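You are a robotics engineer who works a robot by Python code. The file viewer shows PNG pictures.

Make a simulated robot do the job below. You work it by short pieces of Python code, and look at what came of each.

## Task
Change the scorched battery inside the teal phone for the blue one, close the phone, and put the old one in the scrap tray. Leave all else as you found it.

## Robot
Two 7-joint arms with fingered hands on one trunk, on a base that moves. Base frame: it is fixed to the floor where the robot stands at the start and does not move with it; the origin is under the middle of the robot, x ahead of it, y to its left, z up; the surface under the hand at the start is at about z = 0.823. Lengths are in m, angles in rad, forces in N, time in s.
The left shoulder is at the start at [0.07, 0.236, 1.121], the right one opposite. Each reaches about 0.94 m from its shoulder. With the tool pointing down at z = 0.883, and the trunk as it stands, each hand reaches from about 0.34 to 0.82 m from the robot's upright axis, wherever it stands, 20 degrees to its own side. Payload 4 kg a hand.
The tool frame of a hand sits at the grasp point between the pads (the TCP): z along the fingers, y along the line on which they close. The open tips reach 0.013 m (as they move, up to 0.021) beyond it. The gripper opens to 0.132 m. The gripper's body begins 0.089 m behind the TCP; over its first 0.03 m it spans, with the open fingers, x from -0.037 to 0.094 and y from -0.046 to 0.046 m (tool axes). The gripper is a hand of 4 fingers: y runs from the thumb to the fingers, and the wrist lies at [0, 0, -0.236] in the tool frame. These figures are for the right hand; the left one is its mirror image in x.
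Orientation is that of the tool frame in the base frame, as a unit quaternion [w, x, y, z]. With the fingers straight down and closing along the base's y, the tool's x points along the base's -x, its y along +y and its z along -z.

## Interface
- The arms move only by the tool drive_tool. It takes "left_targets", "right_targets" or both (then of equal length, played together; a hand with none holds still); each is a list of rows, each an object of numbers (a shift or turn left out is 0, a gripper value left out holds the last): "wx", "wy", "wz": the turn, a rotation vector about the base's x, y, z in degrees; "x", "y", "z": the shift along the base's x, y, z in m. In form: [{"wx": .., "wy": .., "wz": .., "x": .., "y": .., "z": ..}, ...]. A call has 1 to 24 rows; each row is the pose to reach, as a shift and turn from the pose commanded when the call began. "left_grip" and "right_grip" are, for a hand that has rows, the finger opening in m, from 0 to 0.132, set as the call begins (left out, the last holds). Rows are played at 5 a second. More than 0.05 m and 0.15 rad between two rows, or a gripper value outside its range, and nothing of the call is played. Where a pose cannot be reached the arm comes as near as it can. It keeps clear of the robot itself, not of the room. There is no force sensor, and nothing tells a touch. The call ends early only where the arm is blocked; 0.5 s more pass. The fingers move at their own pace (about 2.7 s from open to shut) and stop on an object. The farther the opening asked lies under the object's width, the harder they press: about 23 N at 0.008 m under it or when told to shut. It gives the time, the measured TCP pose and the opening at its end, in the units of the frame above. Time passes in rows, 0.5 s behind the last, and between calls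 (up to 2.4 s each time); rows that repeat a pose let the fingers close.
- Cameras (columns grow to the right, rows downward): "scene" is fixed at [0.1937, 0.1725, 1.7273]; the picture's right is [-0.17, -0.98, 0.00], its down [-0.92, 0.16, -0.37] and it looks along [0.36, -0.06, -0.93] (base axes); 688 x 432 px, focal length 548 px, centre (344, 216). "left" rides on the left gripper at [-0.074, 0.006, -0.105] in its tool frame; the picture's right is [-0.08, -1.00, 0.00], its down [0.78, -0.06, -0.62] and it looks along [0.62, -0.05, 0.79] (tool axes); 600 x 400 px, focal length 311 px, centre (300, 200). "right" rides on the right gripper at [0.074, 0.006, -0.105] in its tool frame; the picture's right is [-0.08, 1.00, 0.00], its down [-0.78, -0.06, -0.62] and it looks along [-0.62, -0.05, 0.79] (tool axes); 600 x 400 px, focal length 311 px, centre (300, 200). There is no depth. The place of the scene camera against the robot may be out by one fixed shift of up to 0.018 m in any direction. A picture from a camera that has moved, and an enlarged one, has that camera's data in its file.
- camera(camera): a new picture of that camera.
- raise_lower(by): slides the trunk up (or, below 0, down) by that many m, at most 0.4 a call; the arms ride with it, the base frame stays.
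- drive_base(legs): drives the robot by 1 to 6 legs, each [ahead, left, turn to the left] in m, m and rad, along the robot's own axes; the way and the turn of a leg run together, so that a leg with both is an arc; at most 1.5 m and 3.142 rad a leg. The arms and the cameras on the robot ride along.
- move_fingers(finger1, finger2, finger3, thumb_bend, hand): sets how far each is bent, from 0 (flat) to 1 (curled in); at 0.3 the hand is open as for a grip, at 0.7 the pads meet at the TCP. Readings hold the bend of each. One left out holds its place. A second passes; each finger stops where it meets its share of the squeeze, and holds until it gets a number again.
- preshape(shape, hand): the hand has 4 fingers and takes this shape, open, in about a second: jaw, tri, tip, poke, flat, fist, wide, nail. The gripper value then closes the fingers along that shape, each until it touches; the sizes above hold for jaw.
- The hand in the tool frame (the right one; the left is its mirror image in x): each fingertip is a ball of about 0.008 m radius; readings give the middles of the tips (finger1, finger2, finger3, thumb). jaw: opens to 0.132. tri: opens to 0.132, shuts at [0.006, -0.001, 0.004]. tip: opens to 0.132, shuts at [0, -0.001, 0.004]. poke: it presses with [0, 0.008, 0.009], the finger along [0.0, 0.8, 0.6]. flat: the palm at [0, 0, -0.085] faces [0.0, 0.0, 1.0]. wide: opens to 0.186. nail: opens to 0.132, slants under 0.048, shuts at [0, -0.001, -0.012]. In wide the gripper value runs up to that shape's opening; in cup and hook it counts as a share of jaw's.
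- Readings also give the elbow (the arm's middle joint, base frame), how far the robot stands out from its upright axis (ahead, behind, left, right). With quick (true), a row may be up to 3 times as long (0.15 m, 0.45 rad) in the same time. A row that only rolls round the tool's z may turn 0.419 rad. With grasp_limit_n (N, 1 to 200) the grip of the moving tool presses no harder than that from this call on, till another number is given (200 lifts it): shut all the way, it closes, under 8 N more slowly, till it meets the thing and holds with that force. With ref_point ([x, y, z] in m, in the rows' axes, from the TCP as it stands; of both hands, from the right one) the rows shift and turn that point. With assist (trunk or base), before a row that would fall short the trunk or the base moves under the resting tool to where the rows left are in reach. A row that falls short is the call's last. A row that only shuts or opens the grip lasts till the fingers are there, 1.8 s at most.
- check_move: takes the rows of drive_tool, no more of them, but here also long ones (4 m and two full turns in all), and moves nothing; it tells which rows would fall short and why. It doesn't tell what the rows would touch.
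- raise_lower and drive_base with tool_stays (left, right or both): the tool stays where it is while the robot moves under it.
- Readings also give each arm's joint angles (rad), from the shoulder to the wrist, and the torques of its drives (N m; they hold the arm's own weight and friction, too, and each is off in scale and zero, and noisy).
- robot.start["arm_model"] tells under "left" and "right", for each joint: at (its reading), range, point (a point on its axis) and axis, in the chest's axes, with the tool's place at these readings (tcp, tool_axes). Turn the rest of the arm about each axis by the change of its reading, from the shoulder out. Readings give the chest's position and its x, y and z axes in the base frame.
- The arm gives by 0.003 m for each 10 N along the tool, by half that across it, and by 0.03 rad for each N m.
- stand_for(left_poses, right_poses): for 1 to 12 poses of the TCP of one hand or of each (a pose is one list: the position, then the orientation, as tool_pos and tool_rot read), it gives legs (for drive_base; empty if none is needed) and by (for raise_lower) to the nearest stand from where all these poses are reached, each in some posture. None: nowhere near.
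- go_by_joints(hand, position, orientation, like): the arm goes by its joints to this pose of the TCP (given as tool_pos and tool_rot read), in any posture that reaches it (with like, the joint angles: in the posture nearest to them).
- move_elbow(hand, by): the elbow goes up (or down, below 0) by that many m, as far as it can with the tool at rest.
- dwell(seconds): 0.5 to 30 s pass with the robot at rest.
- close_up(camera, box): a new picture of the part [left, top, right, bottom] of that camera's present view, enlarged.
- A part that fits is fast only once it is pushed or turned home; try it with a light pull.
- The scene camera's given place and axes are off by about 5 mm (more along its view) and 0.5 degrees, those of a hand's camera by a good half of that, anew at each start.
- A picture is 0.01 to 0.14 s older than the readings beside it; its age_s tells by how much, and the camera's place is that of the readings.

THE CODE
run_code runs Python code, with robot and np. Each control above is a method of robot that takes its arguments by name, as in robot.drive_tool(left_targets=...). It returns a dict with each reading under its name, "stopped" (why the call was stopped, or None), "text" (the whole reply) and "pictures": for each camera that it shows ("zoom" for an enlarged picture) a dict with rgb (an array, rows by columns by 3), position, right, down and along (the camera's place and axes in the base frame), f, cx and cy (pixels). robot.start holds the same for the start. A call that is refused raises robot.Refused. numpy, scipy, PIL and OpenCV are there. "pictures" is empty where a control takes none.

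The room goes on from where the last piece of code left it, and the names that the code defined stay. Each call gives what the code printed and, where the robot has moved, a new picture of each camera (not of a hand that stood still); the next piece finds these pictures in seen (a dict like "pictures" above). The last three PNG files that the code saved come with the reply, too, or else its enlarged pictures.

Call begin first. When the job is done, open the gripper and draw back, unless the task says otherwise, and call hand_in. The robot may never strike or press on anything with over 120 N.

Request:
begin()

```text
The code runs in /workdir/runs/start0.
time: 0.0
left_tool_pos: [0.5902, 0.3565, 1.0081]
left_tool_rot: [0.0, 0.001, 1.0, -0.001]
left_finger_gap: 0.1318
left_shape: jaw
left_bend: [0.3, 0.3, 0.3, 0.3]
left_fingertips: [[-0.0222, 0.0743, 0.0046], [-0.0002, 0.074, 0.0047], [0.0233, 0.0735, 0.0054], [-0.0003, -0.076, 0.0039]]
left_joint angles: [2.347, 0.606, -2.354, 1.34, -1.463, 0.656, -2.621]
left_joint torques: [19.66, -4.8, 6.0, -4.63, 0.17, 0.14, 0.22]
left_elbow: [0.2974, 0.4187, 1.3119]
right_tool_pos: [0.573, -0.0987, 1.0203]
right_tool_rot: [-0.001, -0.001, 1.0, 0.0]
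right_finger_gap: 0.1319
right_shape: jaw
right_bend: [0.3, 0.3, 0.3, 0.3]
right_fingertips: [[0.0226, 0.0739, 0.0044], [0.0, 0.074, 0.005], [-0.0226, 0.0737, 0.0054], [0.0001, -0.0753, 0.0041]]
right_joint angles: [2.246, 0.248, -2.007, 1.398, -1.461, 0.679, 1.044]
right_joint torques: [22.3, 1.65, 6.52, -4.07, -0.17, 0.01, -0.05]
right_elbow: [0.3468, -0.292, 1.3265]
trunk travel left (down, up): [-0.6, 0.34]
robot x, y, heading: [0.0024, -0.0011, -0.0]
stands out: [0.691, 0.288, 0.5, 0.372]
chest position: [0.0034, 0.0007, 1.1195]
chest axes: [[1.0, 0.0, -0.004], [0.0, 1.0, -0.0009], [0.004, 0.0009, 1.0]]
at 0 s; pictures: scene, right, left
```

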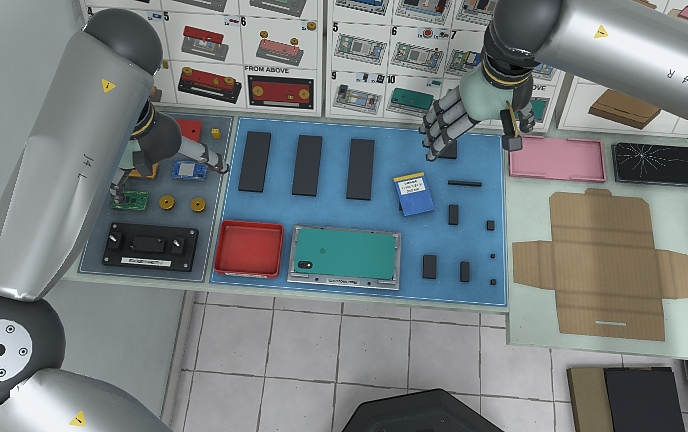

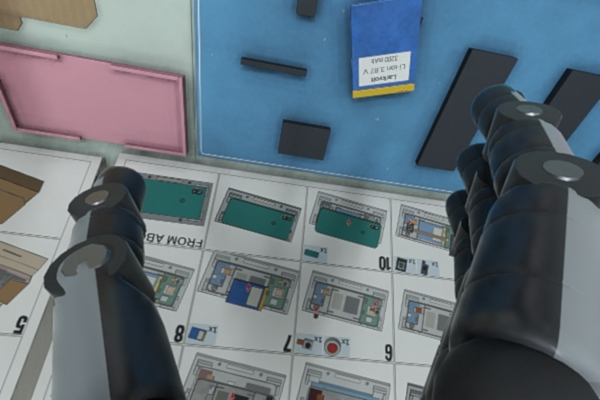

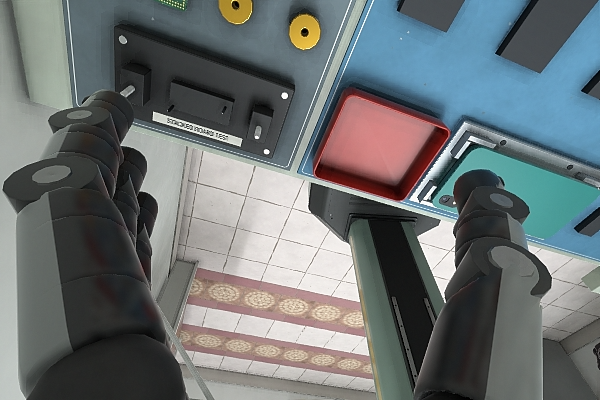

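```python
from PIL import Image
import json
print(robot.start.keys())
print(robot.start['arm_model'])
def zoom(cam, box, name):
    r = robot.close_up(camera=cam, box=box)
    p = r['pictures']['zoom']
    Image.fromarray(p['rgb']).save(name)
    return p
z1=zoom('scene',[280,215,410,300],'z1.png')
z2=zoom('scene',[380,130,520,300],'z2.png')
z3=zoom('scene',[325,0,565,130],'z3.png')
for k,v in robot.start['pictures'].items():
    print(k,{a:b for a,b in v.items() if a!='rgb'})
print({a:b for a,b in z1.items() if a!='rgb'}, z1['rgb'].shape)
```

```text
dict_keys(['stopped', 'text', 'time', 'left_tool_pos', 'left_tool_rot', 'left_finger_gap', 'left_shape', 'left_bend', 'left_fingertips', 'left_joint angles', 'left_joint torques', 'left_elbow', 'right_tool_pos', 'right_tool_rot', 'right_finger_gap', 'right_shape', 'right_bend', 'right_fingertips', 'right_joint angles', 'right_joint torques', 'right_elbow', 'trunk travel left (down, up)', 'robot x, y, heading', 'stands out', 'chest position', 'chest axes', 'pictures', 'arm_model'])
{'left': {'at': [2.34764, 0.6058, -2.35427, 1.34094, -1.46189, 0.65607, -2.62079], 'range': [[-1.15192, 2.96706], [-0.40143, 2.56563], [-2.56563, 2.56563], [0.03491, 2.51327], [-1.46608, 1.46608], [-2.00713, 2.00713], [-3.00197, 3.00197]], 'point': [[0.0655, 0.1612, 0.0007], [0.0655, 0.2345, 0.0008], [0.1264, 0.2938, 0.0611], [0.2929, 0.4139, 0.1951], [0.5561, 0.3129, 0.1919], [0.5804, 0.3545, 0.1299], [0.5808, 0.3545, 0.0749]], 'axis': [[0.0, -1.0, -0.0009], [-0.7039, -0.0006, 0.7103], [-0.5839, -0.569, -0.5791], [0.2132, 0.5808, -0.7856], [-0.3901, -0.6866, -0.6135], [-0.8673, 0.4978, -0.0057], [-0.0071, -0.001, 1.0]], 'slides': [False, False, False, False, False, False, False], 'tcp': [0.5821, 0.3547, -0.1064], 'tool_axes': [[-1.0, 0.0002, -0.0071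], [0.0002, 1.0, 0.001], [0.0071, 0.001, -1.0]]}, 'right': {'at': [2.24554, 0.24696, -2.00626, 1.39783, -1.46084, 0.67806, 1.04353], 'range': [[-1.15192, 2.96706], [-0.40143, 2.56563], [-2.56563, 2.56563], [0.03491, 2.51327], [-1.46608, 1.46608], [-2.00713, 2.00713], [-3.00197, 3.00197]], 'point': [[0.0655, -0.1633, 0.0004], [0.0655, -0.2365, 0.0003], [0.1442, -0.2621, 0.0637], [0.3414, -0.294, 0.2058], [0.5195, -0.0755, 0.2029], [0.5625, -0.1003, 0.1421], [0.5629, -0.1002, 0.0871]], 'axis': [[0.0, -1.0, -0.0009], [0.6278, 0.0007, -0.7784], [0.7548, -0.2451, 0.6085], [-0.4889, 0.4084, 0.7709], [0.6682, -0.3927, 0.6318], [0.5037, 0.8639, 0.0042], [0.0071, 0.0007, -1.0]], 'slides': [False, False, False, False, False, False, False], 'tcp': [0.5642, -0.1001, -0.0942], 'tool_axes': [[-1.0, 0.0006, -0.0071], [0.0006, 1.0, 0.0007], [0.0071, 0.0007, -1.0]]}}
scene {'position': array([0.1937, 0.1725, 1.7273]), 'right': array([-0.1742, -0.9847,  0.    ]), 'down': array([-0.9162,  0.162 , -0.3664]), 'along': array([ 0.3608, -0.0638, -0.9304]), 'f': 547.5, 'cx': 344.0, 'cy': 216.0, 'age_s': 0.102}
right {'position': array([ 0.4991, -0.0924,  1.1258]), 'right': array([ 0.0778,  0.9969, -0.0011]), 'down': array([ 0.7854, -0.0606,  0.616 ]), 'along': array([ 0.6141, -0.0488, -0.7877]), 'f': 311.1, 'cx': 300.0, 'cy': 200.0, 'age_s': 0.11}
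left {'position': array([0.6647, 0.3613, 1.1143]), 'right': array([ 0.0775, -0.997 ,  0.0019]), 'down': array([-0.7851, -0.0599,  0.6166]), 'along': array([-0.6146, -0.0493, -0.7873]), 'f': 311.1, 'cx': 300.0, 'cy': 200.0, 'age_s': 0.121}
{'position': array([0.1937, 0.1725, 1.7273]), 'right': array([-0.1742, -0.9847,  0.    ]), 'down': array([-0.9162,  0.162 , -0.3664]), 'along': array([ 0.3608, -0.0638, -0.9304]), 'f': 2782.6, 'cx': 338.9, 'cy': 5.1, 'age_s': 0.102} (432, 688, 3)
at 0 s; pictures: z1.png, z2.png, z3.png
```

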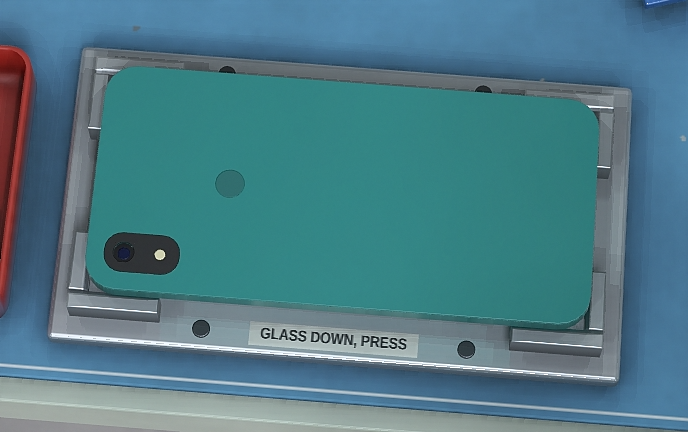

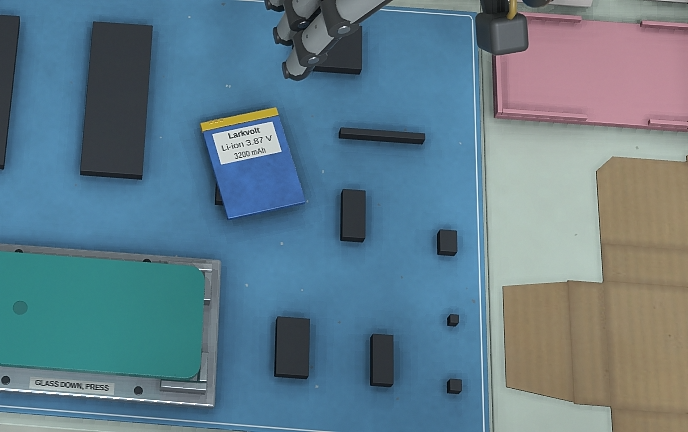

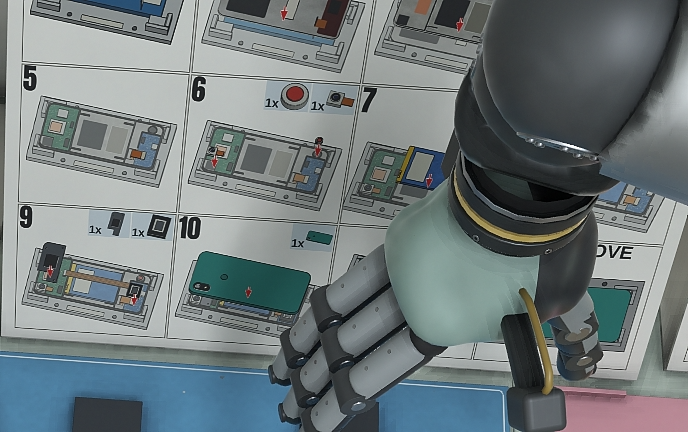

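```python
def zoom(cam, box, name, rot=0):
    r = robot.close_up(camera=cam, box=box)
    p = r['pictures']['zoom']
    im=Image.fromarray(p['rgb'])
    if rot: im=im.rotate(rot,expand=True)
    im.save(name)
    return p
z1=zoom('right',[180,235,320,350],'z1.png',180)
z2=zoom('right',[300,180,460,290],'z2.png',180)
z3=zoom('right',[120,160,310,290],'z3.png',180)
```

```text
at 0 s; pictures: z1.png, z2.png, z3.png
```

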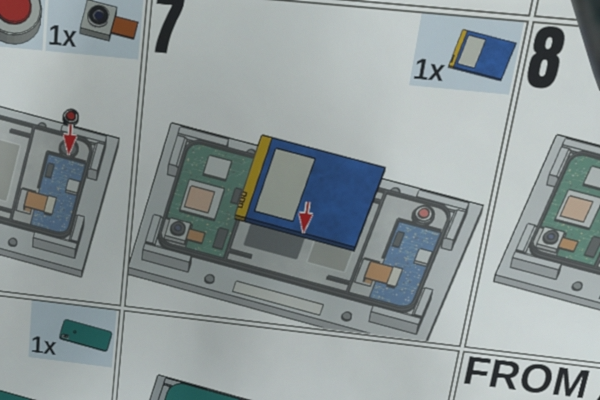

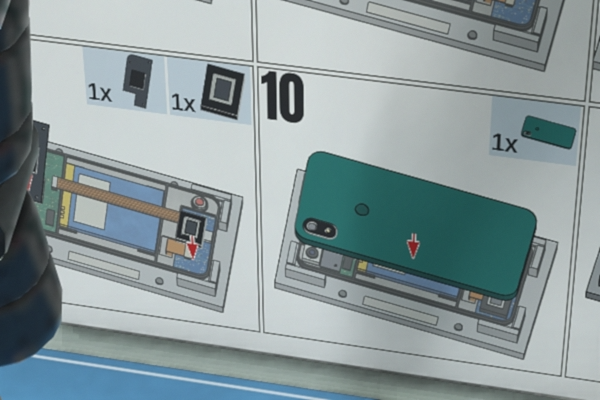

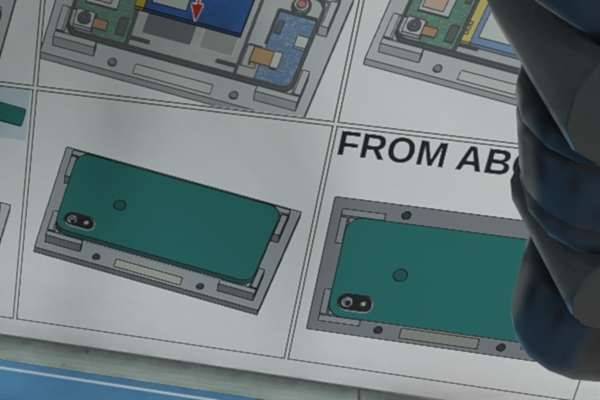

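```python
from scipy.spatial.transform import Rotation as Rot
import cv2
np.set_printoptions(precision=4,suppress=True)
def ray(p,u,v):
    d=p['along']+p['right']*(u-p['cx'])/p['f']+p['down']*(v-p['cy'])/p['f']
    return np.array(p['position']),d/np.linalg.norm(d)
def onz(p,u,v,z):
    o,d=ray(p,u,v); return o+d*(z-o[2])/d[2]
def proj(p,X):
    d=np.array(X)-p['position']; a=d@p['along']
    return np.array([p['cx']+p['f']*(d@p['right'])/a, p['cy']+p['f']*(d@p['down'])/a])
def tri(obs):
    A=np.zeros((3,3));b=np.zeros(3)
    for p,u,v in obs:
        o,d=ray(p,u,v); M=np.eye(3)-np.outer(d,d); A+=M;b+=M@o
    X=np.linalg.solve(A,b)
    res=[np.round(proj(p,X)-[u,v],1) for p,u,v in obs]
    return X,res
S0=robot.start['pictures']['scene'];R0=robot.start['pictures']['right'];L0=robot.start['pictures']['left']
for n,(u,v),z in [('phone TL',(297,228),.845),('phone TR',(395,235),.845),('phone BR',(393,280),.845),('phone BL',(294,272),.845),('batt TL',(393,178),.84),('batt TR',(423,172),.84),('batt BR',(434,209),.84),('batt BL',(404,215),.84),('tray',(249,248),.83),('blk1',(255,161),.835),('blk2',(307,165),.835),('blk3',(360,169),.835),('bar',(465,183),.835),('b4',(453,214),.835),('b5',(429,266),.835),('b6',(464,271),.835),('b7',(490,225),.835),('b8',(445,150),.835),('pink',(557,158),.83),('board bottom',(400,120),.823),('edge',(350,300),.823)]:
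    print(n,onz(S0,u,v,z))
print(tri([(S0,393,178),(R0,414,90)]))
print(tri([(S0,423,172),(R0,353,98)]))
```

```text
phone TL [0.5281 0.1953 0.845 ]
phone TR [0.4863 0.0323 0.845 ]
phone BR [0.4096 0.0519 0.845 ]
phone BL [0.4517 0.2114 0.845 ]
batt TL [0.5945 0.0125 0.84  ]
batt TR [ 0.5968 -0.0431  0.84  ]
batt BR [ 0.5233 -0.0458  0.84  ]
batt BL [0.5214 0.0083 0.84  ]
tray [0.5118 0.2824 0.83  ]
blk1 [0.6742 0.2524 0.835 ]
blk2 [0.6496 0.1602 0.835 ]
blk3 [0.6248 0.0668 0.835 ]
bar [ 0.5646 -0.1136  0.835 ]
b4 [ 0.5101 -0.0776  0.835 ]
b5 [ 0.4252 -0.0144  0.835 ]
b6 [ 0.4064 -0.0705  0.835 ]
b7 [ 0.4789 -0.136   0.835 ]
b8 [ 0.6358 -0.0943  0.835 ]
pink [ 0.5863 -0.2945  0.83  ]
board bottom [ 0.7195 -0.0289  0.823 ]
edge [0.3938 0.1269 0.823 ]
(array([0.6066, 0.0093, 0.8205]), [array([-0.5, -1.6]), array([-0.4, -3.2])])
(array([ 0.6119, -0.0489,  0.8146]), [array([-0.6, -1.7]), array([-0.7, -3.3])])
at 0 s; pictures: none, as the robot has not moved
```

```python
def q2R(q): return Rot.from_quat([q[1],q[2],q[3],q[0]])
def R2q(R):
    x,y,z,w=R.as_quat(); return [float(w),float(x),float(y),float(z)]
last=dict(robot.start)
cmd={h:[np.array(last[h+'_tool_pos']),q2R(last[h+'_tool_rot'])] for h in('left','right')}
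def upd(r):
    global last
    last=r
    return r
def meas(h): return np.array(last[h+'_tool_pos']),q2R(last[h+'_tool_rot'])
def sync(h): cmd[h]=list(meas(h))
RD=Rot.from_matrix(np.array([[-1,0,0],[0,1,0],[0,0,-1.]]))
def down(yaw_deg): return Rot.from_euler('z',yaw_deg,degrees=True)*RD
def rows_for(h,poses):
    p0,R0=cmd[h]; rows=[]
    for p,R in poses:
        w=(R*R0.inv()).as_rotvec(degrees=True); d=np.array(p)-p0
        rows.append(dict(x=float(d[0]),y=float(d[1]),z=float(d[2]),wx=float(w[0]),wy=float(w[1]),wz=float(w[2])))
    return rows
def interp(p0,R0,p1,R1,step=0.03,astep=0.12,nmin=1):
    rv=(R1*R0.inv()).as_rotvec()
    n=int(max(nmin,np.ceil(np.linalg.norm(p1-p0)/step-1e-9),np.ceil(np.linalg.norm(rv)/astep-1e-9)))
    return [(p0+(p1-p0)*i/n,Rot.from_rotvec(rv*i/n)*R0) for i in range(1,n+1)]
def report(h,tag=''):
    p,R=meas(h); e=(R*cmd[h][1].inv()).as_rotvec(degrees=True)
    print(tag,h,'t',last['time'],'pos',p,'err mm',np.round((p-cmd[h][0])*1000,1),'rot err',np.round(e,2),'gap',last[h+'_finger_gap'],'stop',last['stopped'])
def play(h,poses,grip=None,quiet=False,**kw):
    r=None
    while poses:
        ch,poses=poses[:24],poses[24:]
        a={h+'_targets':rows_for(h,ch)}
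        if grip is not None: a[h+'_grip']=float(grip)
        r=upd(robot.drive_tool(**a,**kw))
        cmd[h]=[np.array(ch[-1][0],float),ch[-1][1]]
        if r['stopped']:
            report(h,'STOP'); print(r['text'][:600]); sync(h); return r
    if not quiet: report(h)
    return r
def move(h,p=None,R=None,d=None,grip=None,step=0.03,astep=0.12,hold=0,quiet=False,**kw):
    p0,R0=cmd[h]
    p1=np.array(p,float) if p is not None else p0.copy()
    if d is not None: p1=p1+np.array(d,float)
    R1=R if R is not None else R0
    poses=interp(p0,R0,p1,R1,step,astep); poses+= [poses[-1]]*hold
    return play(h,poses,grip,quiet,**kw)
def check(h,p,R):
    p0,R0=cmd[h]
    poses=interp(p0,R0,np.array(p,float),R,0.1,0.3)
    r=robot.check_move(**{h+'_targets':rows_for(h,poses)})
    return r['text']
def snap(cam,name=None,rot=0):
    r=robot.camera(camera=cam); p=r['pictures'][cam]
    if name:
        im=Image.fromarray(p['rgb'])
        if rot: im=im.rotate(rot,expand=True)
        im.save(name)
    return p
print(check('right',[0.58,-0.05,1.15],down(0)))
print(check('right',[0.48,0.10,0.98],down(-14)))
print(check('right',[0.47,0.12,0.85],down(-14)))
print(check('right',[0.47,0.12,0.85],down(-104)))
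print(check('right',[0.47,0.12,0.85],down(76)))
print(check('left',[0.47,0.12,0.85],down(-104)))
print(check('left',[0.47,0.12,0.85],down(76)))
print(check('left',[0.47,0.12,0.85],down(-14)))
```

```text
every row is in reach
right fingertips at the last pose, as now bent (base frame): [[0.555, 0.024, 1.147], [0.578, 0.023, 1.147], [0.601, 0.023, 1.147], [0.578, -0.126, 1.148]]
every row is in reach
right fingertips at the last pose, as now bent (base frame): [[0.474, 0.177, 0.977], [0.496, 0.171, 0.977], [0.518, 0.166, 0.977], [0.46, 0.027, 0.978]]
every row is in reach
right fingertips at the last pose, as now bent (base frame): [[0.464, 0.197, 0.847], [0.486, 0.191, 0.847], [0.508, 0.186, 0.847], [0.45, 0.047, 0.848]]
right hand would fall short: row 6, 7 (row 6: joint 5, 7 at its end (1 is at the shoulder); short by 0.007 m and 0.035 rad; another posture of the arm reaches the last pose; with assist the robot looks for a place from which the rows are in reach)
right fingertips at the last pose, as now bent (base frame): [[0.545, 0.124, 0.847], [0.54, 0.101, 0.847], [0.534, 0.079, 0.847], [0.395, 0.138, 0.848]]
every row is in reach
right fingertips at the last pose, as now bent (base frame): [[0.391, 0.115, 0.847], [0.396, 0.138, 0.847], [0.402, 0.16, 0.847], [0.541, 0.101, 0.848]]
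left hand would fall short: row 5, 6, 7 (row 5: joint 3, 7 at its end (1 is at the shoulder); short by 0.004 m and 0.035 rad; another posture of the arm reaches the last pose; with assist the robot looks for a place from which the rows are in reach)
left fingertips at the last pose, as now bent (base frame): [[0.535, 0.079, 0.847], [0.54, 0.101, 0.847], [0.546, 0.124, 0.847], [0.395, 0.137, 0.847]]
every row is in reach
left fingertips at the last pose, as now bent (base frame): [[0.402, 0.159, 0.847], [0.397, 0.137, 0.847], [0.391, 0.115, 0.847], [0.542, 0.101, 0.847]]
every row is in reach
left fingertips at the last pose, as now bent (base frame): [[0.509, 0.185, 0.847], [0.486, 0.191, 0.847], [0.464, 0.196, 0.847], [0.45, 0.045, 0.847]]
at 0 s; pictures: scene
```

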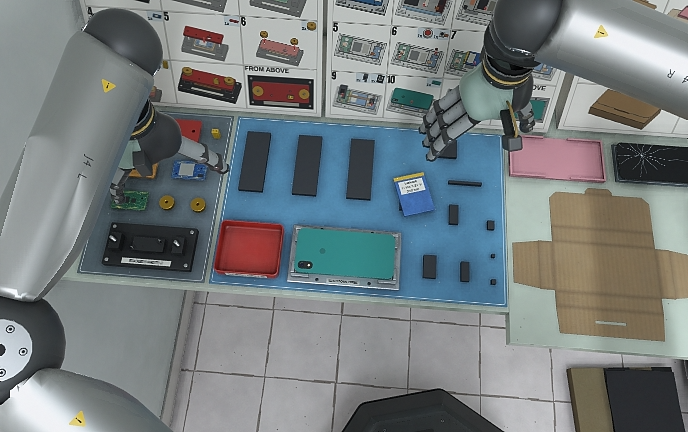

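```python
r=move('right',[0.56,-0.06,1.13],down(-14))
print(r['right_joint angles'])
RA=r['pictures']['right'] if 'right' in r['pictures'] else snap('right')
print(r['pictures'].keys())
```

```text
right t 2.1 pos [ 0.5546 -0.0607  1.1312] err mm [-5.4 -0.7  1.2] rot err [-0.26 -0.2  -0.01] gap 0.1319 stop None
[2.566, -0.019, -2.34, 1.241, -1.319, 1.161, 1.237]
dict_keys([])
at 2 s; pictures: scene, right
```

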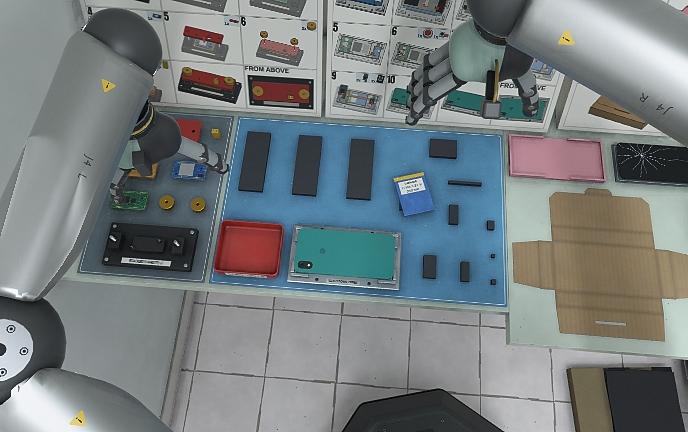

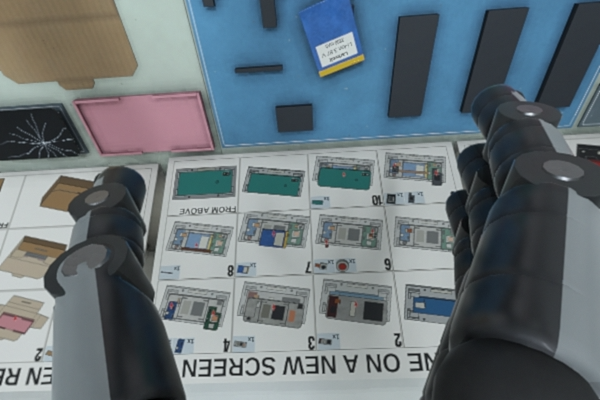

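```python
print(last['text'])
z1=zoom('right',[155,205,255,285],'z1.png',180)
z2=zoom('right',[370,140,470,215],'z2.png',180)
z3=zoom('right',[150,270,330,385],'z3.png',180)
```

```text
time: 2.1
left_tool_pos: [0.5903, 0.3565, 1.0082]
left_tool_rot: [-0.001, 0.001, 1.0, -0.001]
left_finger_gap: 0.1318
left_shape: jaw
left_bend: [0.3, 0.3, 0.3, 0.3]
left_fingertips: [[-0.0222, 0.0743, 0.0046], [-0.0002, 0.074, 0.0047], [0.0233, 0.0735, 0.0054], [-0.0003, -0.076, 0.0039]]
left_joint angles: [2.346, 0.604, -2.354, 1.337, -1.463, 0.66, -2.623]
left_joint torques: [19.54, -5.16, 6.03, -4.56, 0.11, 0.13, 0.18]
left_elbow: [0.2975, 0.413, 1.3152]
right_tool_pos: [0.5546, -0.0607, 1.1312]
right_tool_rot: [0.002, 0.122, 0.993, -0.002]
right_finger_gap: 0.1319
right_shape: jaw
right_bend: [0.3, 0.3, 0.3, 0.3]
right_fingertips: [[0.0226, 0.0739, 0.0044], [0.0, 0.074, 0.005], [-0.0226, 0.0737, 0.0054], [0.0001, -0.0753, 0.0041]]
right_joint angles: [2.566, -0.019, -2.34, 1.241, -1.319, 1.161, 1.237]
right_joint torques: [19.13, 4.56, 2.49, -6.61, -0.17, 0.05, -0.05]
right_elbow: [0.2769, -0.2035, 1.3996]
right joints allow a turn about the tool's z of: [1.745, -4.538]
trunk travel left (down, up): [-0.6, 0.34]
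robot x, y, heading: [0.0024, -0.0011, -0.0]
stands out: [0.691, 0.288, 0.499, 0.304]
chest position: [0.0031, 0.0008, 1.1191]
chest axes: [[1.0, 0.0, -0.0038], [0.0, 1.0, -0.001], [0.0038, 0.001, 1.0]]
at 2 s; pictures: z1.png, z2.png, z3.png
```

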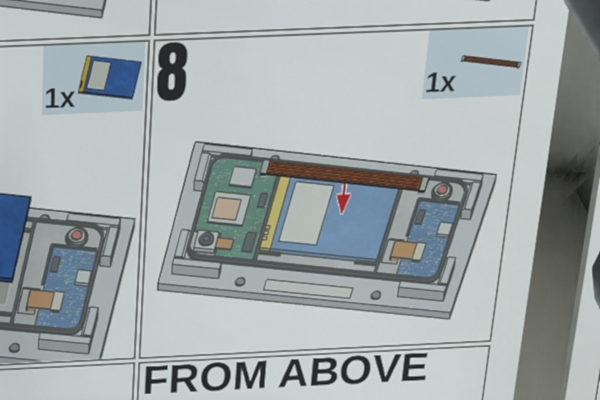

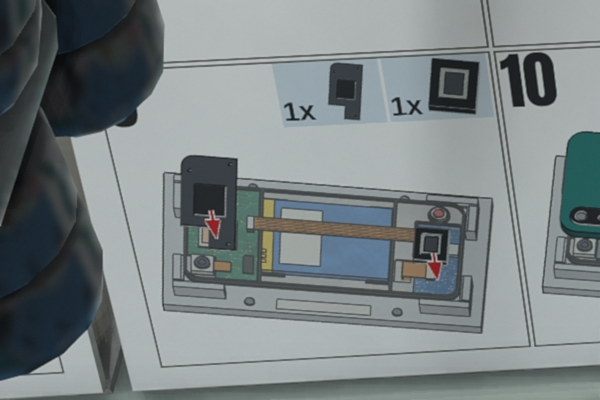

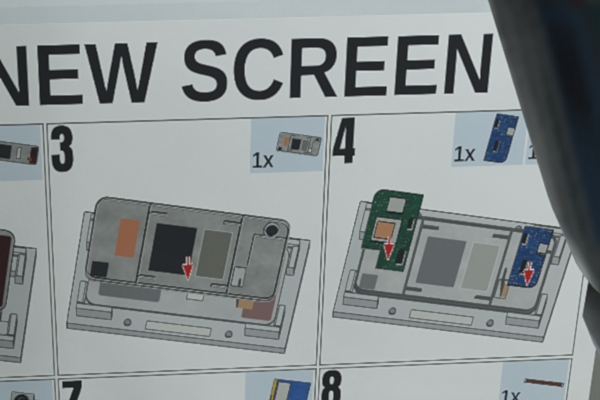

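```python
views={}
def view(h,name,save=True,rot=0):
    p=snap(h,name+'.png' if save else None,rot); p['tool']=meas(h); views[name]=p; return p
r=move('right',[0.45,0.12,1.02],down(-14))
view('right','a1')
r=move('right',[0.45,0.125,0.94],down(-14))
view('right','a2')
print(r['right_joint angles'])
z=zoom('right',[130,0,490,240],'z1.png',180)
```

```text
right t 4.6 pos [0.4457 0.1211 1.0242] err mm [-4.3  1.1  4.2] rot err [-0.26 -0.2  -0.14] gap 0.1319 stop None
 right t 5.8 pos [0.4454 0.1264 0.9425] err mm [-4.6  1.4  2.5] rot err [-0.36 -0.07 -0.14] gap 0.1319 stop None
[2.248, -0.166, -1.922, 1.559, -1.101, 0.667, 2.012]
at 6 s; pictures: scene, right, a1.png, a2.png, z1.png
```

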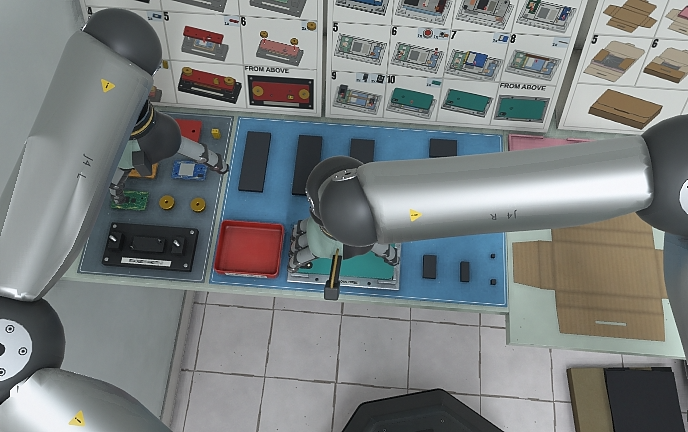

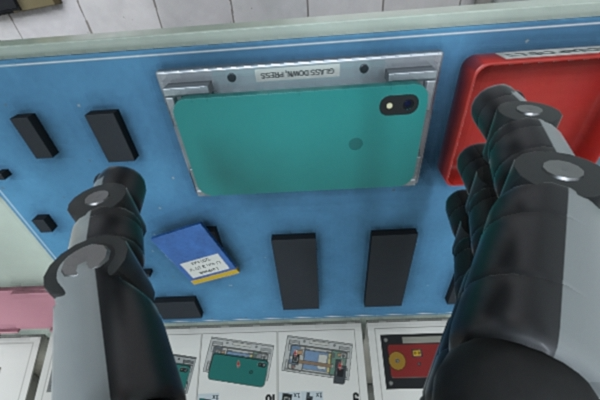

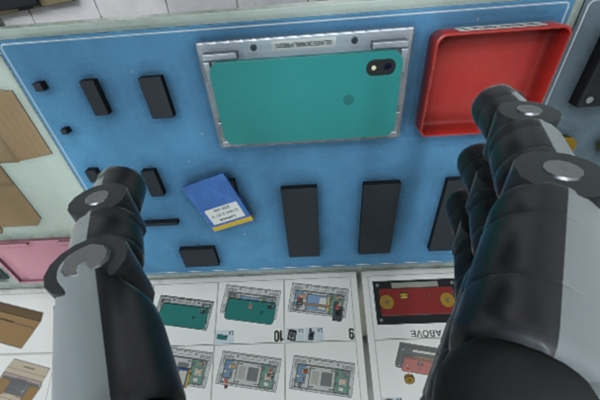

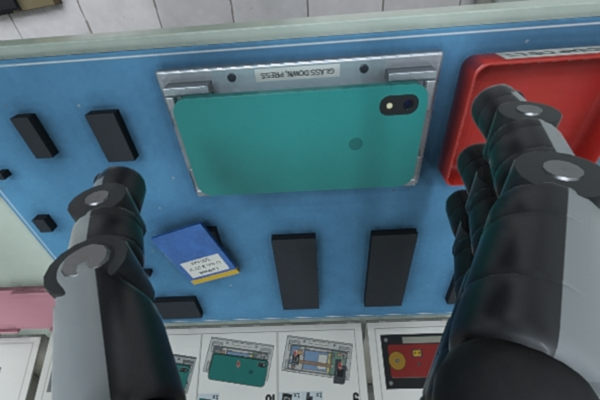

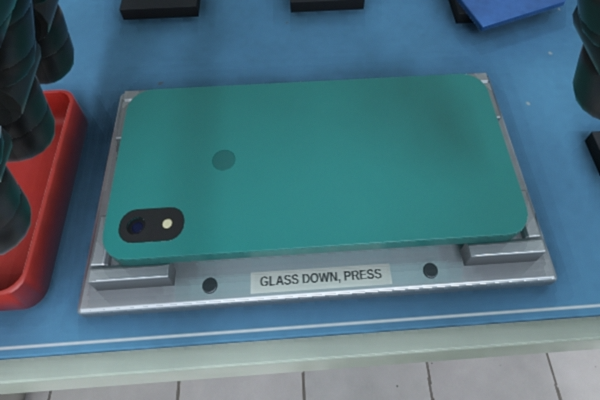

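```python
import time,datetime
sync('right')
F={}
a1,a2=views['a1'],views['a2']
for n,p1,p2 in [('scrL',(354,41),(363,69)),('scrR',(253,46),(231,77)),('fp',(348,99),(355,144)),('flash',(374,68),(389,106))]:
    X,res=tri([(a1,*p1),(a2,*p2)]); F[n]=X; print(n,X,res)
def zoomat(cam,X,half=50,base=None):
    b=base if base is not None else snap(cam)
    u,v=proj(b,X); W,H=b['rgb'].shape[1],b['rgb'].shape[0]
    hw=half; hh=half*H/W
    u=min(max(u,hw),W-hw); v=min(max(v,hh),H-hh)
    r=robot.close_up(camera=cam,box=[int(round(u-hw)),int(round(v-hh)),int(round(u+hw)),int(round(v+hh))])
    return r['pictures']['zoom']
cal=[]
def calview(h,name):
    b=view(h,name,save=False); zs={}
    for n,X in F.items():
        u,v=proj(b,X)
        if 8<u<592 and 8<v<392: zs[n]=zoomat(h,X,51,b)
    cal.append(dict(h=h,name=name,base=b,z=zs,tool=meas(h)))
calview('right','c0')
ims=[cal[0]['z'][n]['rgb'] for n in F]
Image.fromarray(np.vstack([np.hstack(ims[:2]),np.hstack(ims[2:])])).save('z1.png')
print({a:b for a,b in cal[0]['z']['fp'].items() if a!='rgb'})
for R in [down(-60),down(40),down(76),Rot.from_euler('z',-14,degrees=True)*Rot.from_euler('y',-30,degrees=True)*RD]:
    print(check('right',[0.45,0.12,0.92],R))
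```

```text
scrL [0.4429 0.1698 0.8363] [array([0., 0.]), array([-0., -0.])]
scrR [0.4191 0.0875 0.8402] [array([0.5, 0.5]), array([-0.7, -0.7])]
fp [0.4808 0.153  0.8602] [array([0.1, 0. ]), array([-0.1, -0. ])]
flash [0.4636 0.1793 0.8563] [array([-0.3,  0.2]), array([ 0.4, -0.2])]
{'position': array([0.3757, 0.1505, 1.0469]), 'right': array([ 0.3177,  0.9481, -0.0048]), 'down': array([ 0.7467, -0.2471,  0.6177]), 'along': array([ 0.5844, -0.1998, -0.7864]), 'f': 1830.0, 'cx': -23.5, 'cy': 529.4, 'age_s': 0.118}
every row is in reach
right fingertips at the last pose, as now bent (base frame): [[0.505, 0.175, 0.915], [0.517, 0.155, 0.915], [0.528, 0.135, 0.915], [0.388, 0.081, 0.915]]
every row is in reach
right fingertips at the last pose, as now bent (base frame): [[0.387, 0.16, 0.915], [0.405, 0.175, 0.915], [0.423, 0.19, 0.915], [0.501, 0.061, 0.915]]
every row is in reach
right fingertips at the last pose, as now bent (base frame): [[0.375, 0.114, 0.915], [0.381, 0.136, 0.915], [0.386, 0.158, 0.915], [0.525, 0.1, 0.915]]
every row is in reach
right fingertips at the last pose, as now bent (base frame): [[0.453, 0.194, 0.904], [0.473, 0.189, 0.916], [0.492, 0.185, 0.927], [0.437, 0.045, 0.916]]
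at 6 s; pictures: scene, z1.png
```

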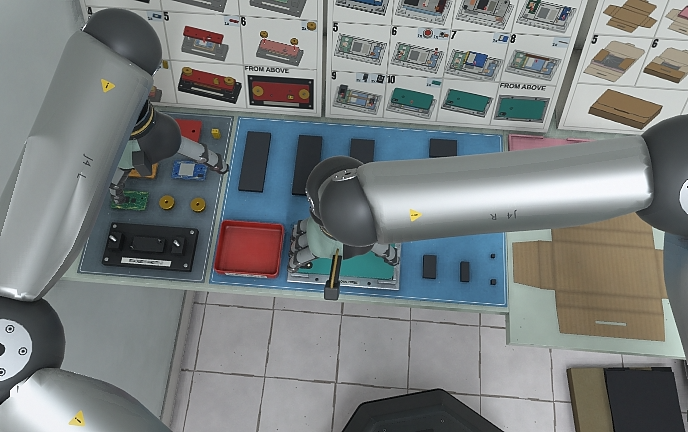

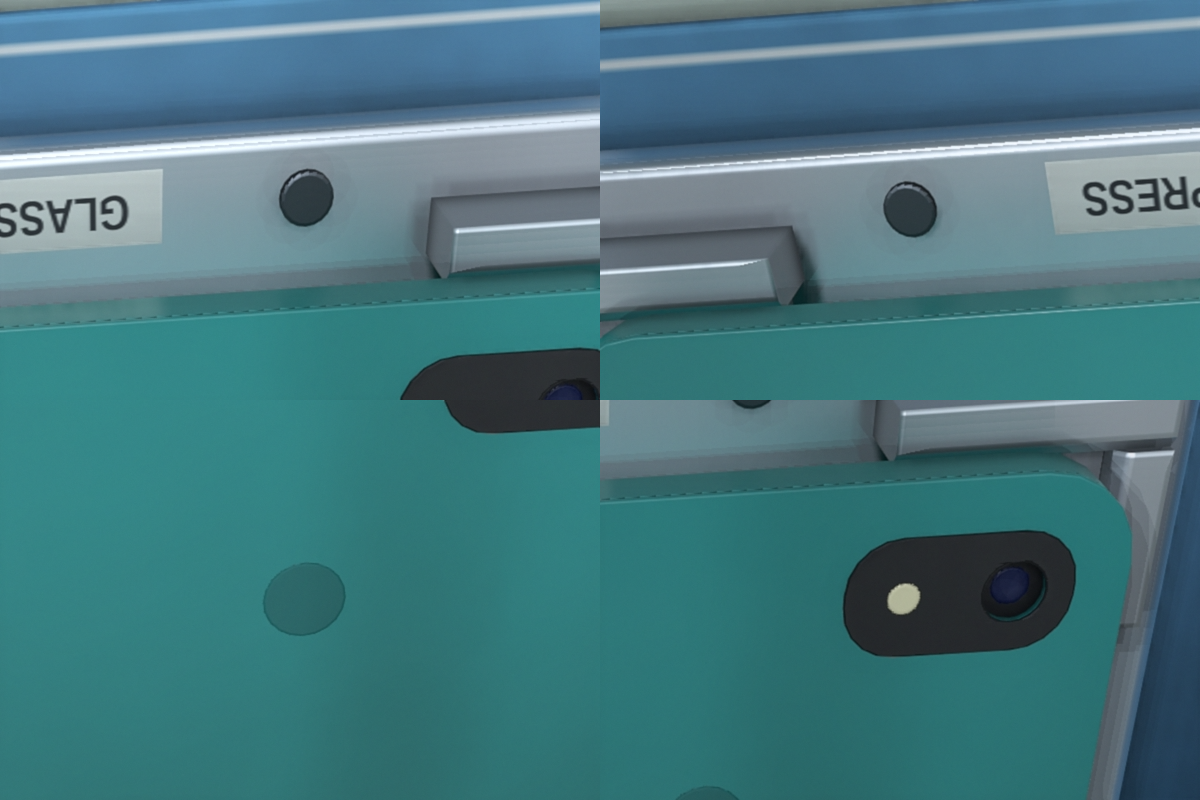

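```python
def tilt(yaw,pitch=0,roll=0):
    return Rot.from_euler('z',yaw,degrees=True)*Rot.from_euler('y',pitch,degrees=True)*Rot.from_euler('x',roll,degrees=True)*RD
plan=[('c1',[0.44,0.13,0.90],down(-14)),
      ('c2',[0.44,0.13,0.93],down(-55)),
      ('c3',[0.37,0.15,0.90],tilt(-14,-25)),
      ('c4',[0.45,0.12,0.93],tilt(-14,20)),
      ('c5',[0.44,0.11,0.92],down(30)),
      ('c6',[0.45,0.11,0.92],down(76))]
for n,p,R in plan:
    if np.linalg.norm((R*cmd['right'][1].inv()).as_rotvec())>0.2:
        move('right',d=[0,0,max(0,0.93-cmd['right'][0][2])+1e-4],quiet=True)
        r=move('right',[p[0],p[1],max(p[2],0.93)],R,quiet=True)
    r=move('right',p,R,hold=1)
    if r['stopped']: break
    calview('right',n)
def montage(ims,cols,name,scale=1.0):
    H=max(i.shape[0] for i in ims);W=max(i.shape[1] for i in ims)
    rows=(len(ims)+cols-1)//cols
    M=np.zeros((rows*H,cols*W,3),np.uint8)
    for k,i in enumerate(ims): M[(k//cols)*H:(k//cols)*H+i.shape[0],(k%cols)*W:(k%cols)*W+i.shape[1]]=i
    if scale!=1: M=cv2.resize(M,None,fx=scale,fy=scale,interpolation=cv2.INTER_AREA)
    Image.fromarray(M).save(name)
montage([c['base']['rgb'] for c in cal[1:]],2,'z1.png')
```

```text
right t 6.7 pos [0.4415 0.1308 0.9   ] err mm [1.5 0.8 0. ] rot err [ 0.21 -0.14 -0.02] gap 0.1319 stop None
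 right t 9.6 pos [0.443  0.1274 0.9287] err mm [ 3.  -2.6 -1.3] rot err [ 0.26 -0.   -0.03] gap 0.1319 stop None
 right t 12.9 pos [0.3873 0.1428 0.9007] err mm [17.3 -7.2  0.7] rot err [ 3.29  4.24 -8.08] gap 0.1319 stop None
 right t 16.2 pos [0.4667 0.1135 0.9304] err mm [16.7 -6.5  0.4] rot err [-2.74  5.81 -7.53] gap 0.1319 stop None
 right t 18.9 pos [0.456  0.1054 0.92  ] err mm [16.  -4.6  0. ] rot err [-3.79  3.5  -8.18] gap 0.1319 stop None
 right t 22.1 pos [0.4666 0.1031 0.9199] err mm [16.6 -6.9 -0.1] rot err [-5.23 -0.01 -8.36] gap 0.1319 stop None
at 22 s; pictures: scene, right, z1.png
```

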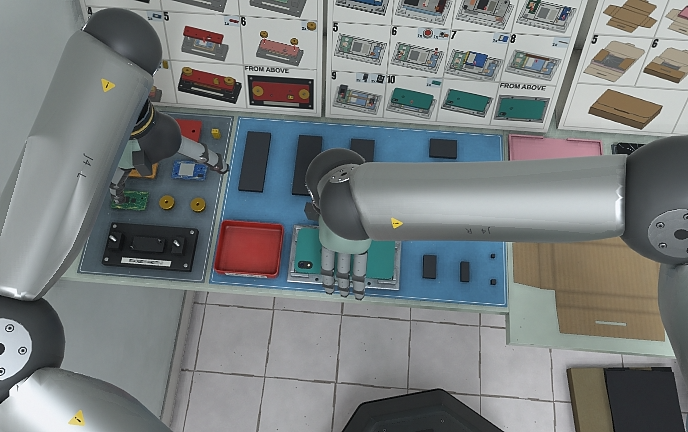

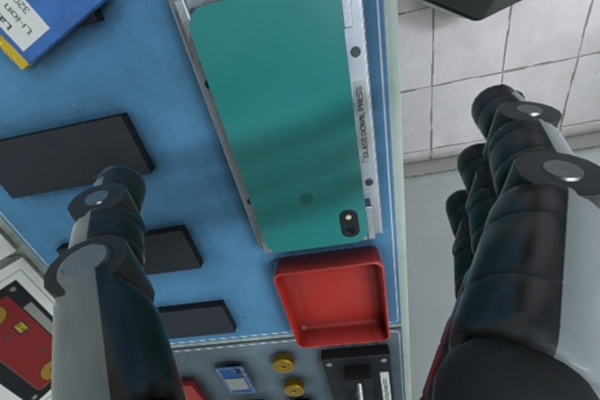

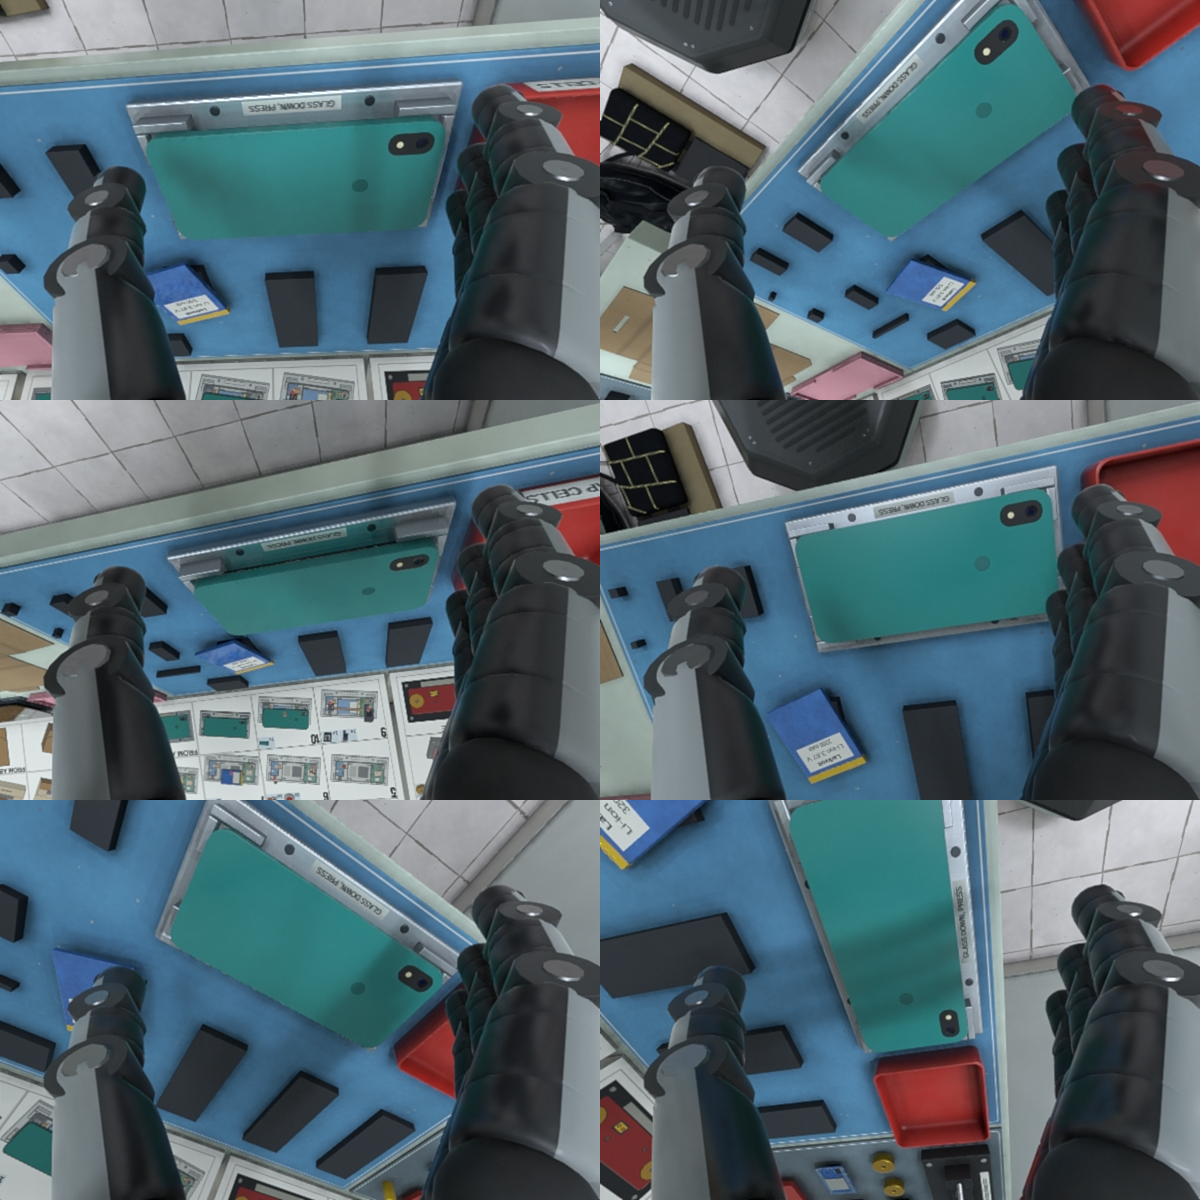

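```python
print(last['text'][:300]); print([k for k in last.keys()])
sync('right')
def extra(r):
    out=[]
    for l in r['text'].split('\n'):
        if not any(l.startswith(k) for k in ('time:','left_','right_','trunk travel','robot x','stands out','chest ','right joints allow','left joints allow')): out.append(l)
    return ' | '.join(out)
def play(h,poses,grip=None,quiet=False,**kw):
    r=None
    while poses:
        ch,poses=poses[:24],poses[24:]
        a={h+'_targets':rows_for(h,ch)}
        if grip is not None: a[h+'_grip']=float(grip)
        r=upd(robot.drive_tool(**a,**kw))
        cmd[h]=[np.array(ch[-1][0],float),ch[-1][1]]
        ex=extra(r)
        if ex: print('NOTE:',ex)
        if r['stopped'] or 'short' in ex:
            report(h,'STOP'); sync(h); raise RuntimeError('stopped: '+str(r['stopped'])+ex)
    if not quiet: report(h)
    return r
ims=[]
for c in cal:
    for n in F:
        ims.append(cv2.resize(c['z'][n]['rgb'],(300,200),interpolation=cv2.INTER_AREA) if n in c['z'] else np.zeros((200,300,3),np.uint8))
montage(ims,4,'z1.png')
```

```text
time: 22.1
left_tool_pos: [0.5905, 0.3569, 1.0078]
left_tool_rot: [-0.001, 0.001, 1.0, -0.001]
left_finger_gap: 0.1318
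left_shape: jaw
left_bend: [0.3, 0.3, 0.3, 0.3]
left_fingertips: [[-0.0222, 0.0743, 0.0046], [-0.0002, 0.074, 0.0047], [0.0233, 0.0735, 0.0054], [-0.0003, -0.076, 0.0039]]
left_join
['stopped', 'text', 'time', 'left_tool_pos', 'left_tool_rot', 'left_finger_gap', 'left_shape', 'left_bend', 'left_fingertips', 'left_joint angles', 'left_joint torques', 'left_elbow', 'right_tool_pos', 'right_tool_rot', 'right_finger_gap', 'right_shape', 'right_bend', 'right_fingertips', 'right_joint angles', 'right_joint torques', 'right_elbow', "right joints allow a turn about the tool's z of", 'trunk travel left (down, up)', 'robot x, y, heading', 'stands out', 'chest position', 'chest axes', 'pictures']
at 22 s; pictures: z1.png
```

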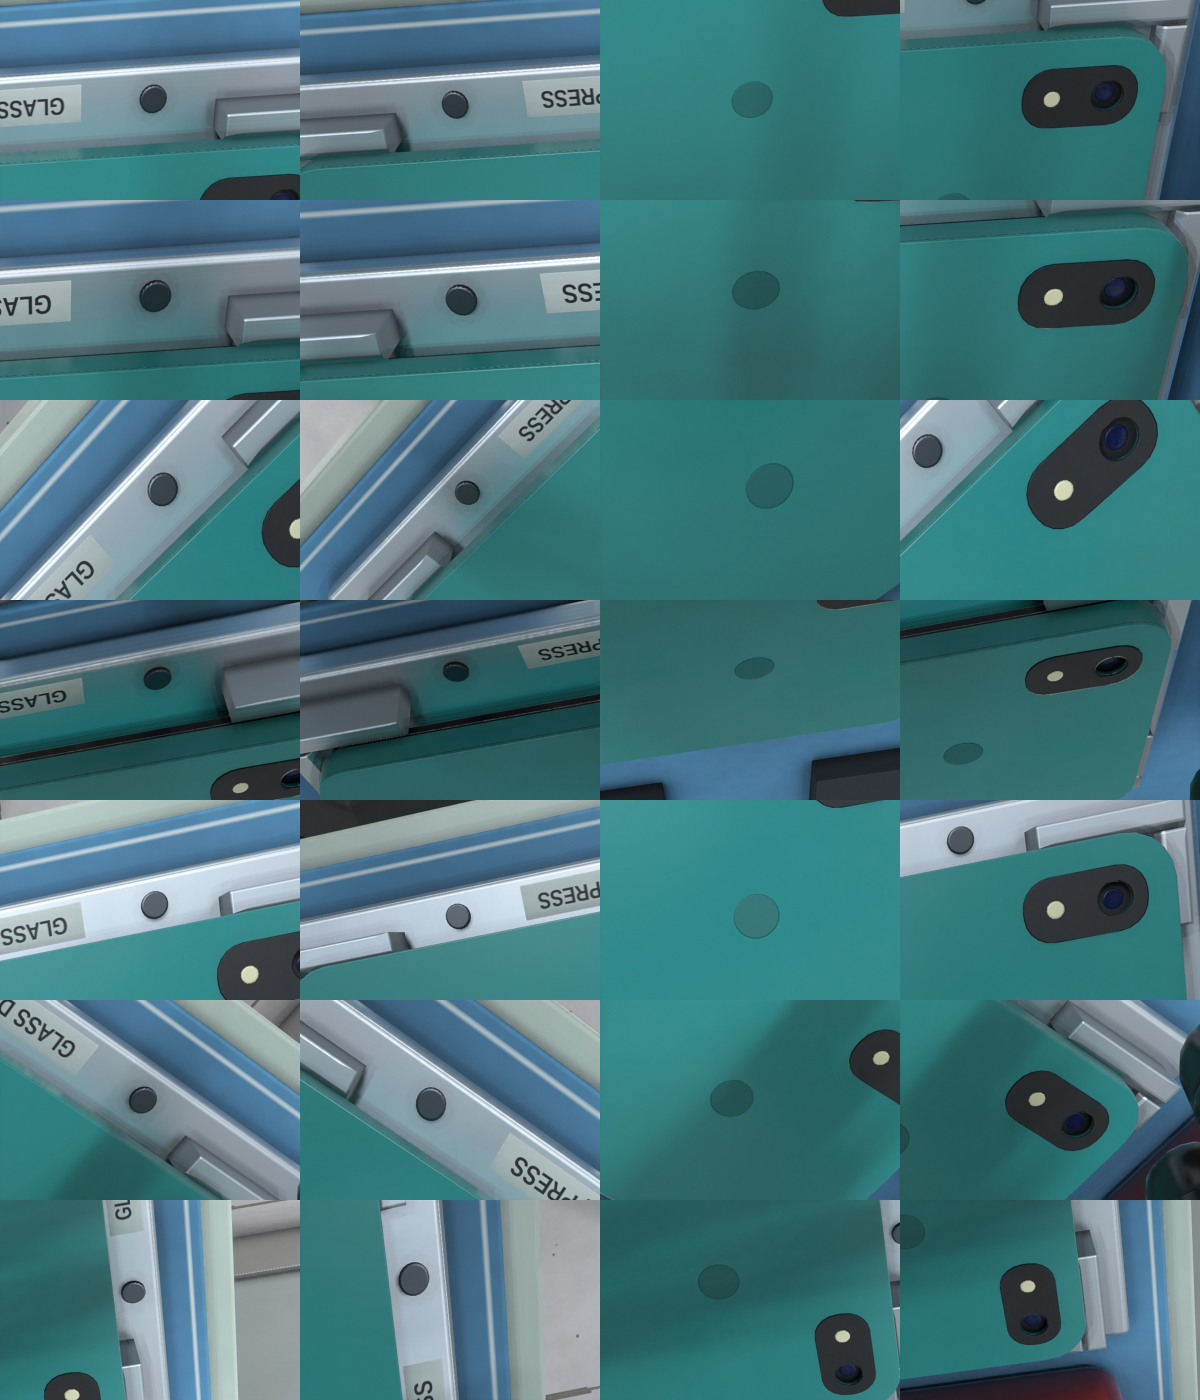

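```python
from scipy.optimize import least_squares
pix=[[(153,99),(155,105),(152,99.5),(151.5,99.5)],
[(155,97),(161.5,100.5),(155.5,90),(153.5,97)],
[(162.5,89.5),(167.5,93),(169.5,86),(163.5,90)],
[(157,79),(156,72),(154,68),(155,76)],
[(154.5,105),(158,116),(156.5,116),(155.5,110)],
[(143,100),(131,104),(131.5,98.5),(137,99.5)],
[(133,92),(114,79),(118.5,82),(127.5,86.5)]]
names=list(F)
obs=[(c['z'][n],n,np.array(pix[i][j])*2) for i,c in enumerate(cal) for j,n in enumerate(names)]
def corr(p,x):
    M=np.array([p['right'],p['down'],p['along']]).T
    U,_,Vt=np.linalg.svd(M); M=U@Vt
    q=dict(p); q['position']=p['position']+M@x[:3]
    M2=M@Rot.from_rotvec(x[3:6]).as_matrix()
    q['right'],q['down'],q['along']=M2.T
    if len(x)>6: q['f']=p['f']*(1+x[6])
    return q
def fit(obs,names,X0,ff=False):
    k=7 if ff else 6
    def res(x):
        P={n:x[k+3*i:k+3+3*i] for i,n in enumerate(names)}
        out=[]
        for p,n,uv in obs:
            q=corr(p,x[:k]); dist=np.linalg.norm(P[n]-q['position'])
            out+=list((proj(q,P[n])-uv)/q['f']*dist*1000)
        out+=list(x[:3]/0.003*0.3)+list(x[3:6]/0.006*0.3)
        return np.array(out)
    s=least_squares(res,np.concatenate([np.zeros(k)]+[X0[n] for n in names]),x_scale=0.001)
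    return s.x[:k],{n:s.x[k+3*i:k+3+3*i] for i,n in enumerate(names)},s.fun[:-6].reshape(-1,2)
for ff in (True,False):
    xc,P,rs=fit(obs,names,F,ff)
    print(xc[:3]*1000,np.degrees(xc[3:6]),xc[6:],P); print(np.round(rs.reshape(len(cal),-1),2))
```

```text
[-0.3468  0.6672 -2.0345] [-0.4455  0.0382  0.6724] [-0.008] {'scrL': array([0.4464, 0.1722, 0.8314]), 'scrR': array([0.4227, 0.0849, 0.8305]), 'fp': array([0.4894, 0.1541, 0.8502]), 'flash': array([0.4688, 0.1815, 0.8508])}
[[ 0.19  0.   -0.02 -0.06  0.17  0.11  0.3   0.03]
 [-0.18 -0.35 -0.27 -0.45 -0.22 -0.28 -0.25 -0.19]
 [ 0.07 -0.04 -0.12 -0.04  0.18  0.22  0.28  0.16]
 [-0.08  0.3  -0.17  0.2  -0.17  0.03 -0.15  0.21]
 [ 0.32 -0.11  0.33  0.2   0.28  0.2   0.4  -0.02]
 [-0.5  -0.24 -0.29 -0.01 -0.18 -0.39 -0.38 -0.49]
 [-0.01  0.19 -0.1   0.44  0.29  0.29  0.26  0.09]]
[-0.4738  0.9082 -3.2603] [-0.3674  0.075   0.6709] [] {'scrL': array([0.4465, 0.1722, 0.8314]), 'scrR': array([0.4228, 0.085 , 0.8305]), 'fp': array([0.4894, 0.1541, 0.8502]), 'flash': array([0.4688, 0.1815, 0.8508])}
[[ 0.19 -0.03 -0.06 -0.11  0.17  0.07  0.31 -0.  ]
 [-0.21 -0.32 -0.25 -0.43 -0.24 -0.29 -0.29 -0.2 ]
 [ 0.1  -0.01 -0.14 -0.08  0.18  0.21  0.27  0.21]
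 [-0.06  0.29 -0.19  0.21 -0.13  0.08 -0.11  0.2 ]
 [ 0.36 -0.1   0.3   0.19  0.29  0.21  0.41  0.  ]
 [-0.48 -0.26 -0.28  0.03 -0.18 -0.4  -0.36 -0.5 ]
 [ 0.02  0.18 -0.15  0.47  0.26  0.26  0.26  0.11]]
at 22 s; pictures: none, as the robot has not moved
```

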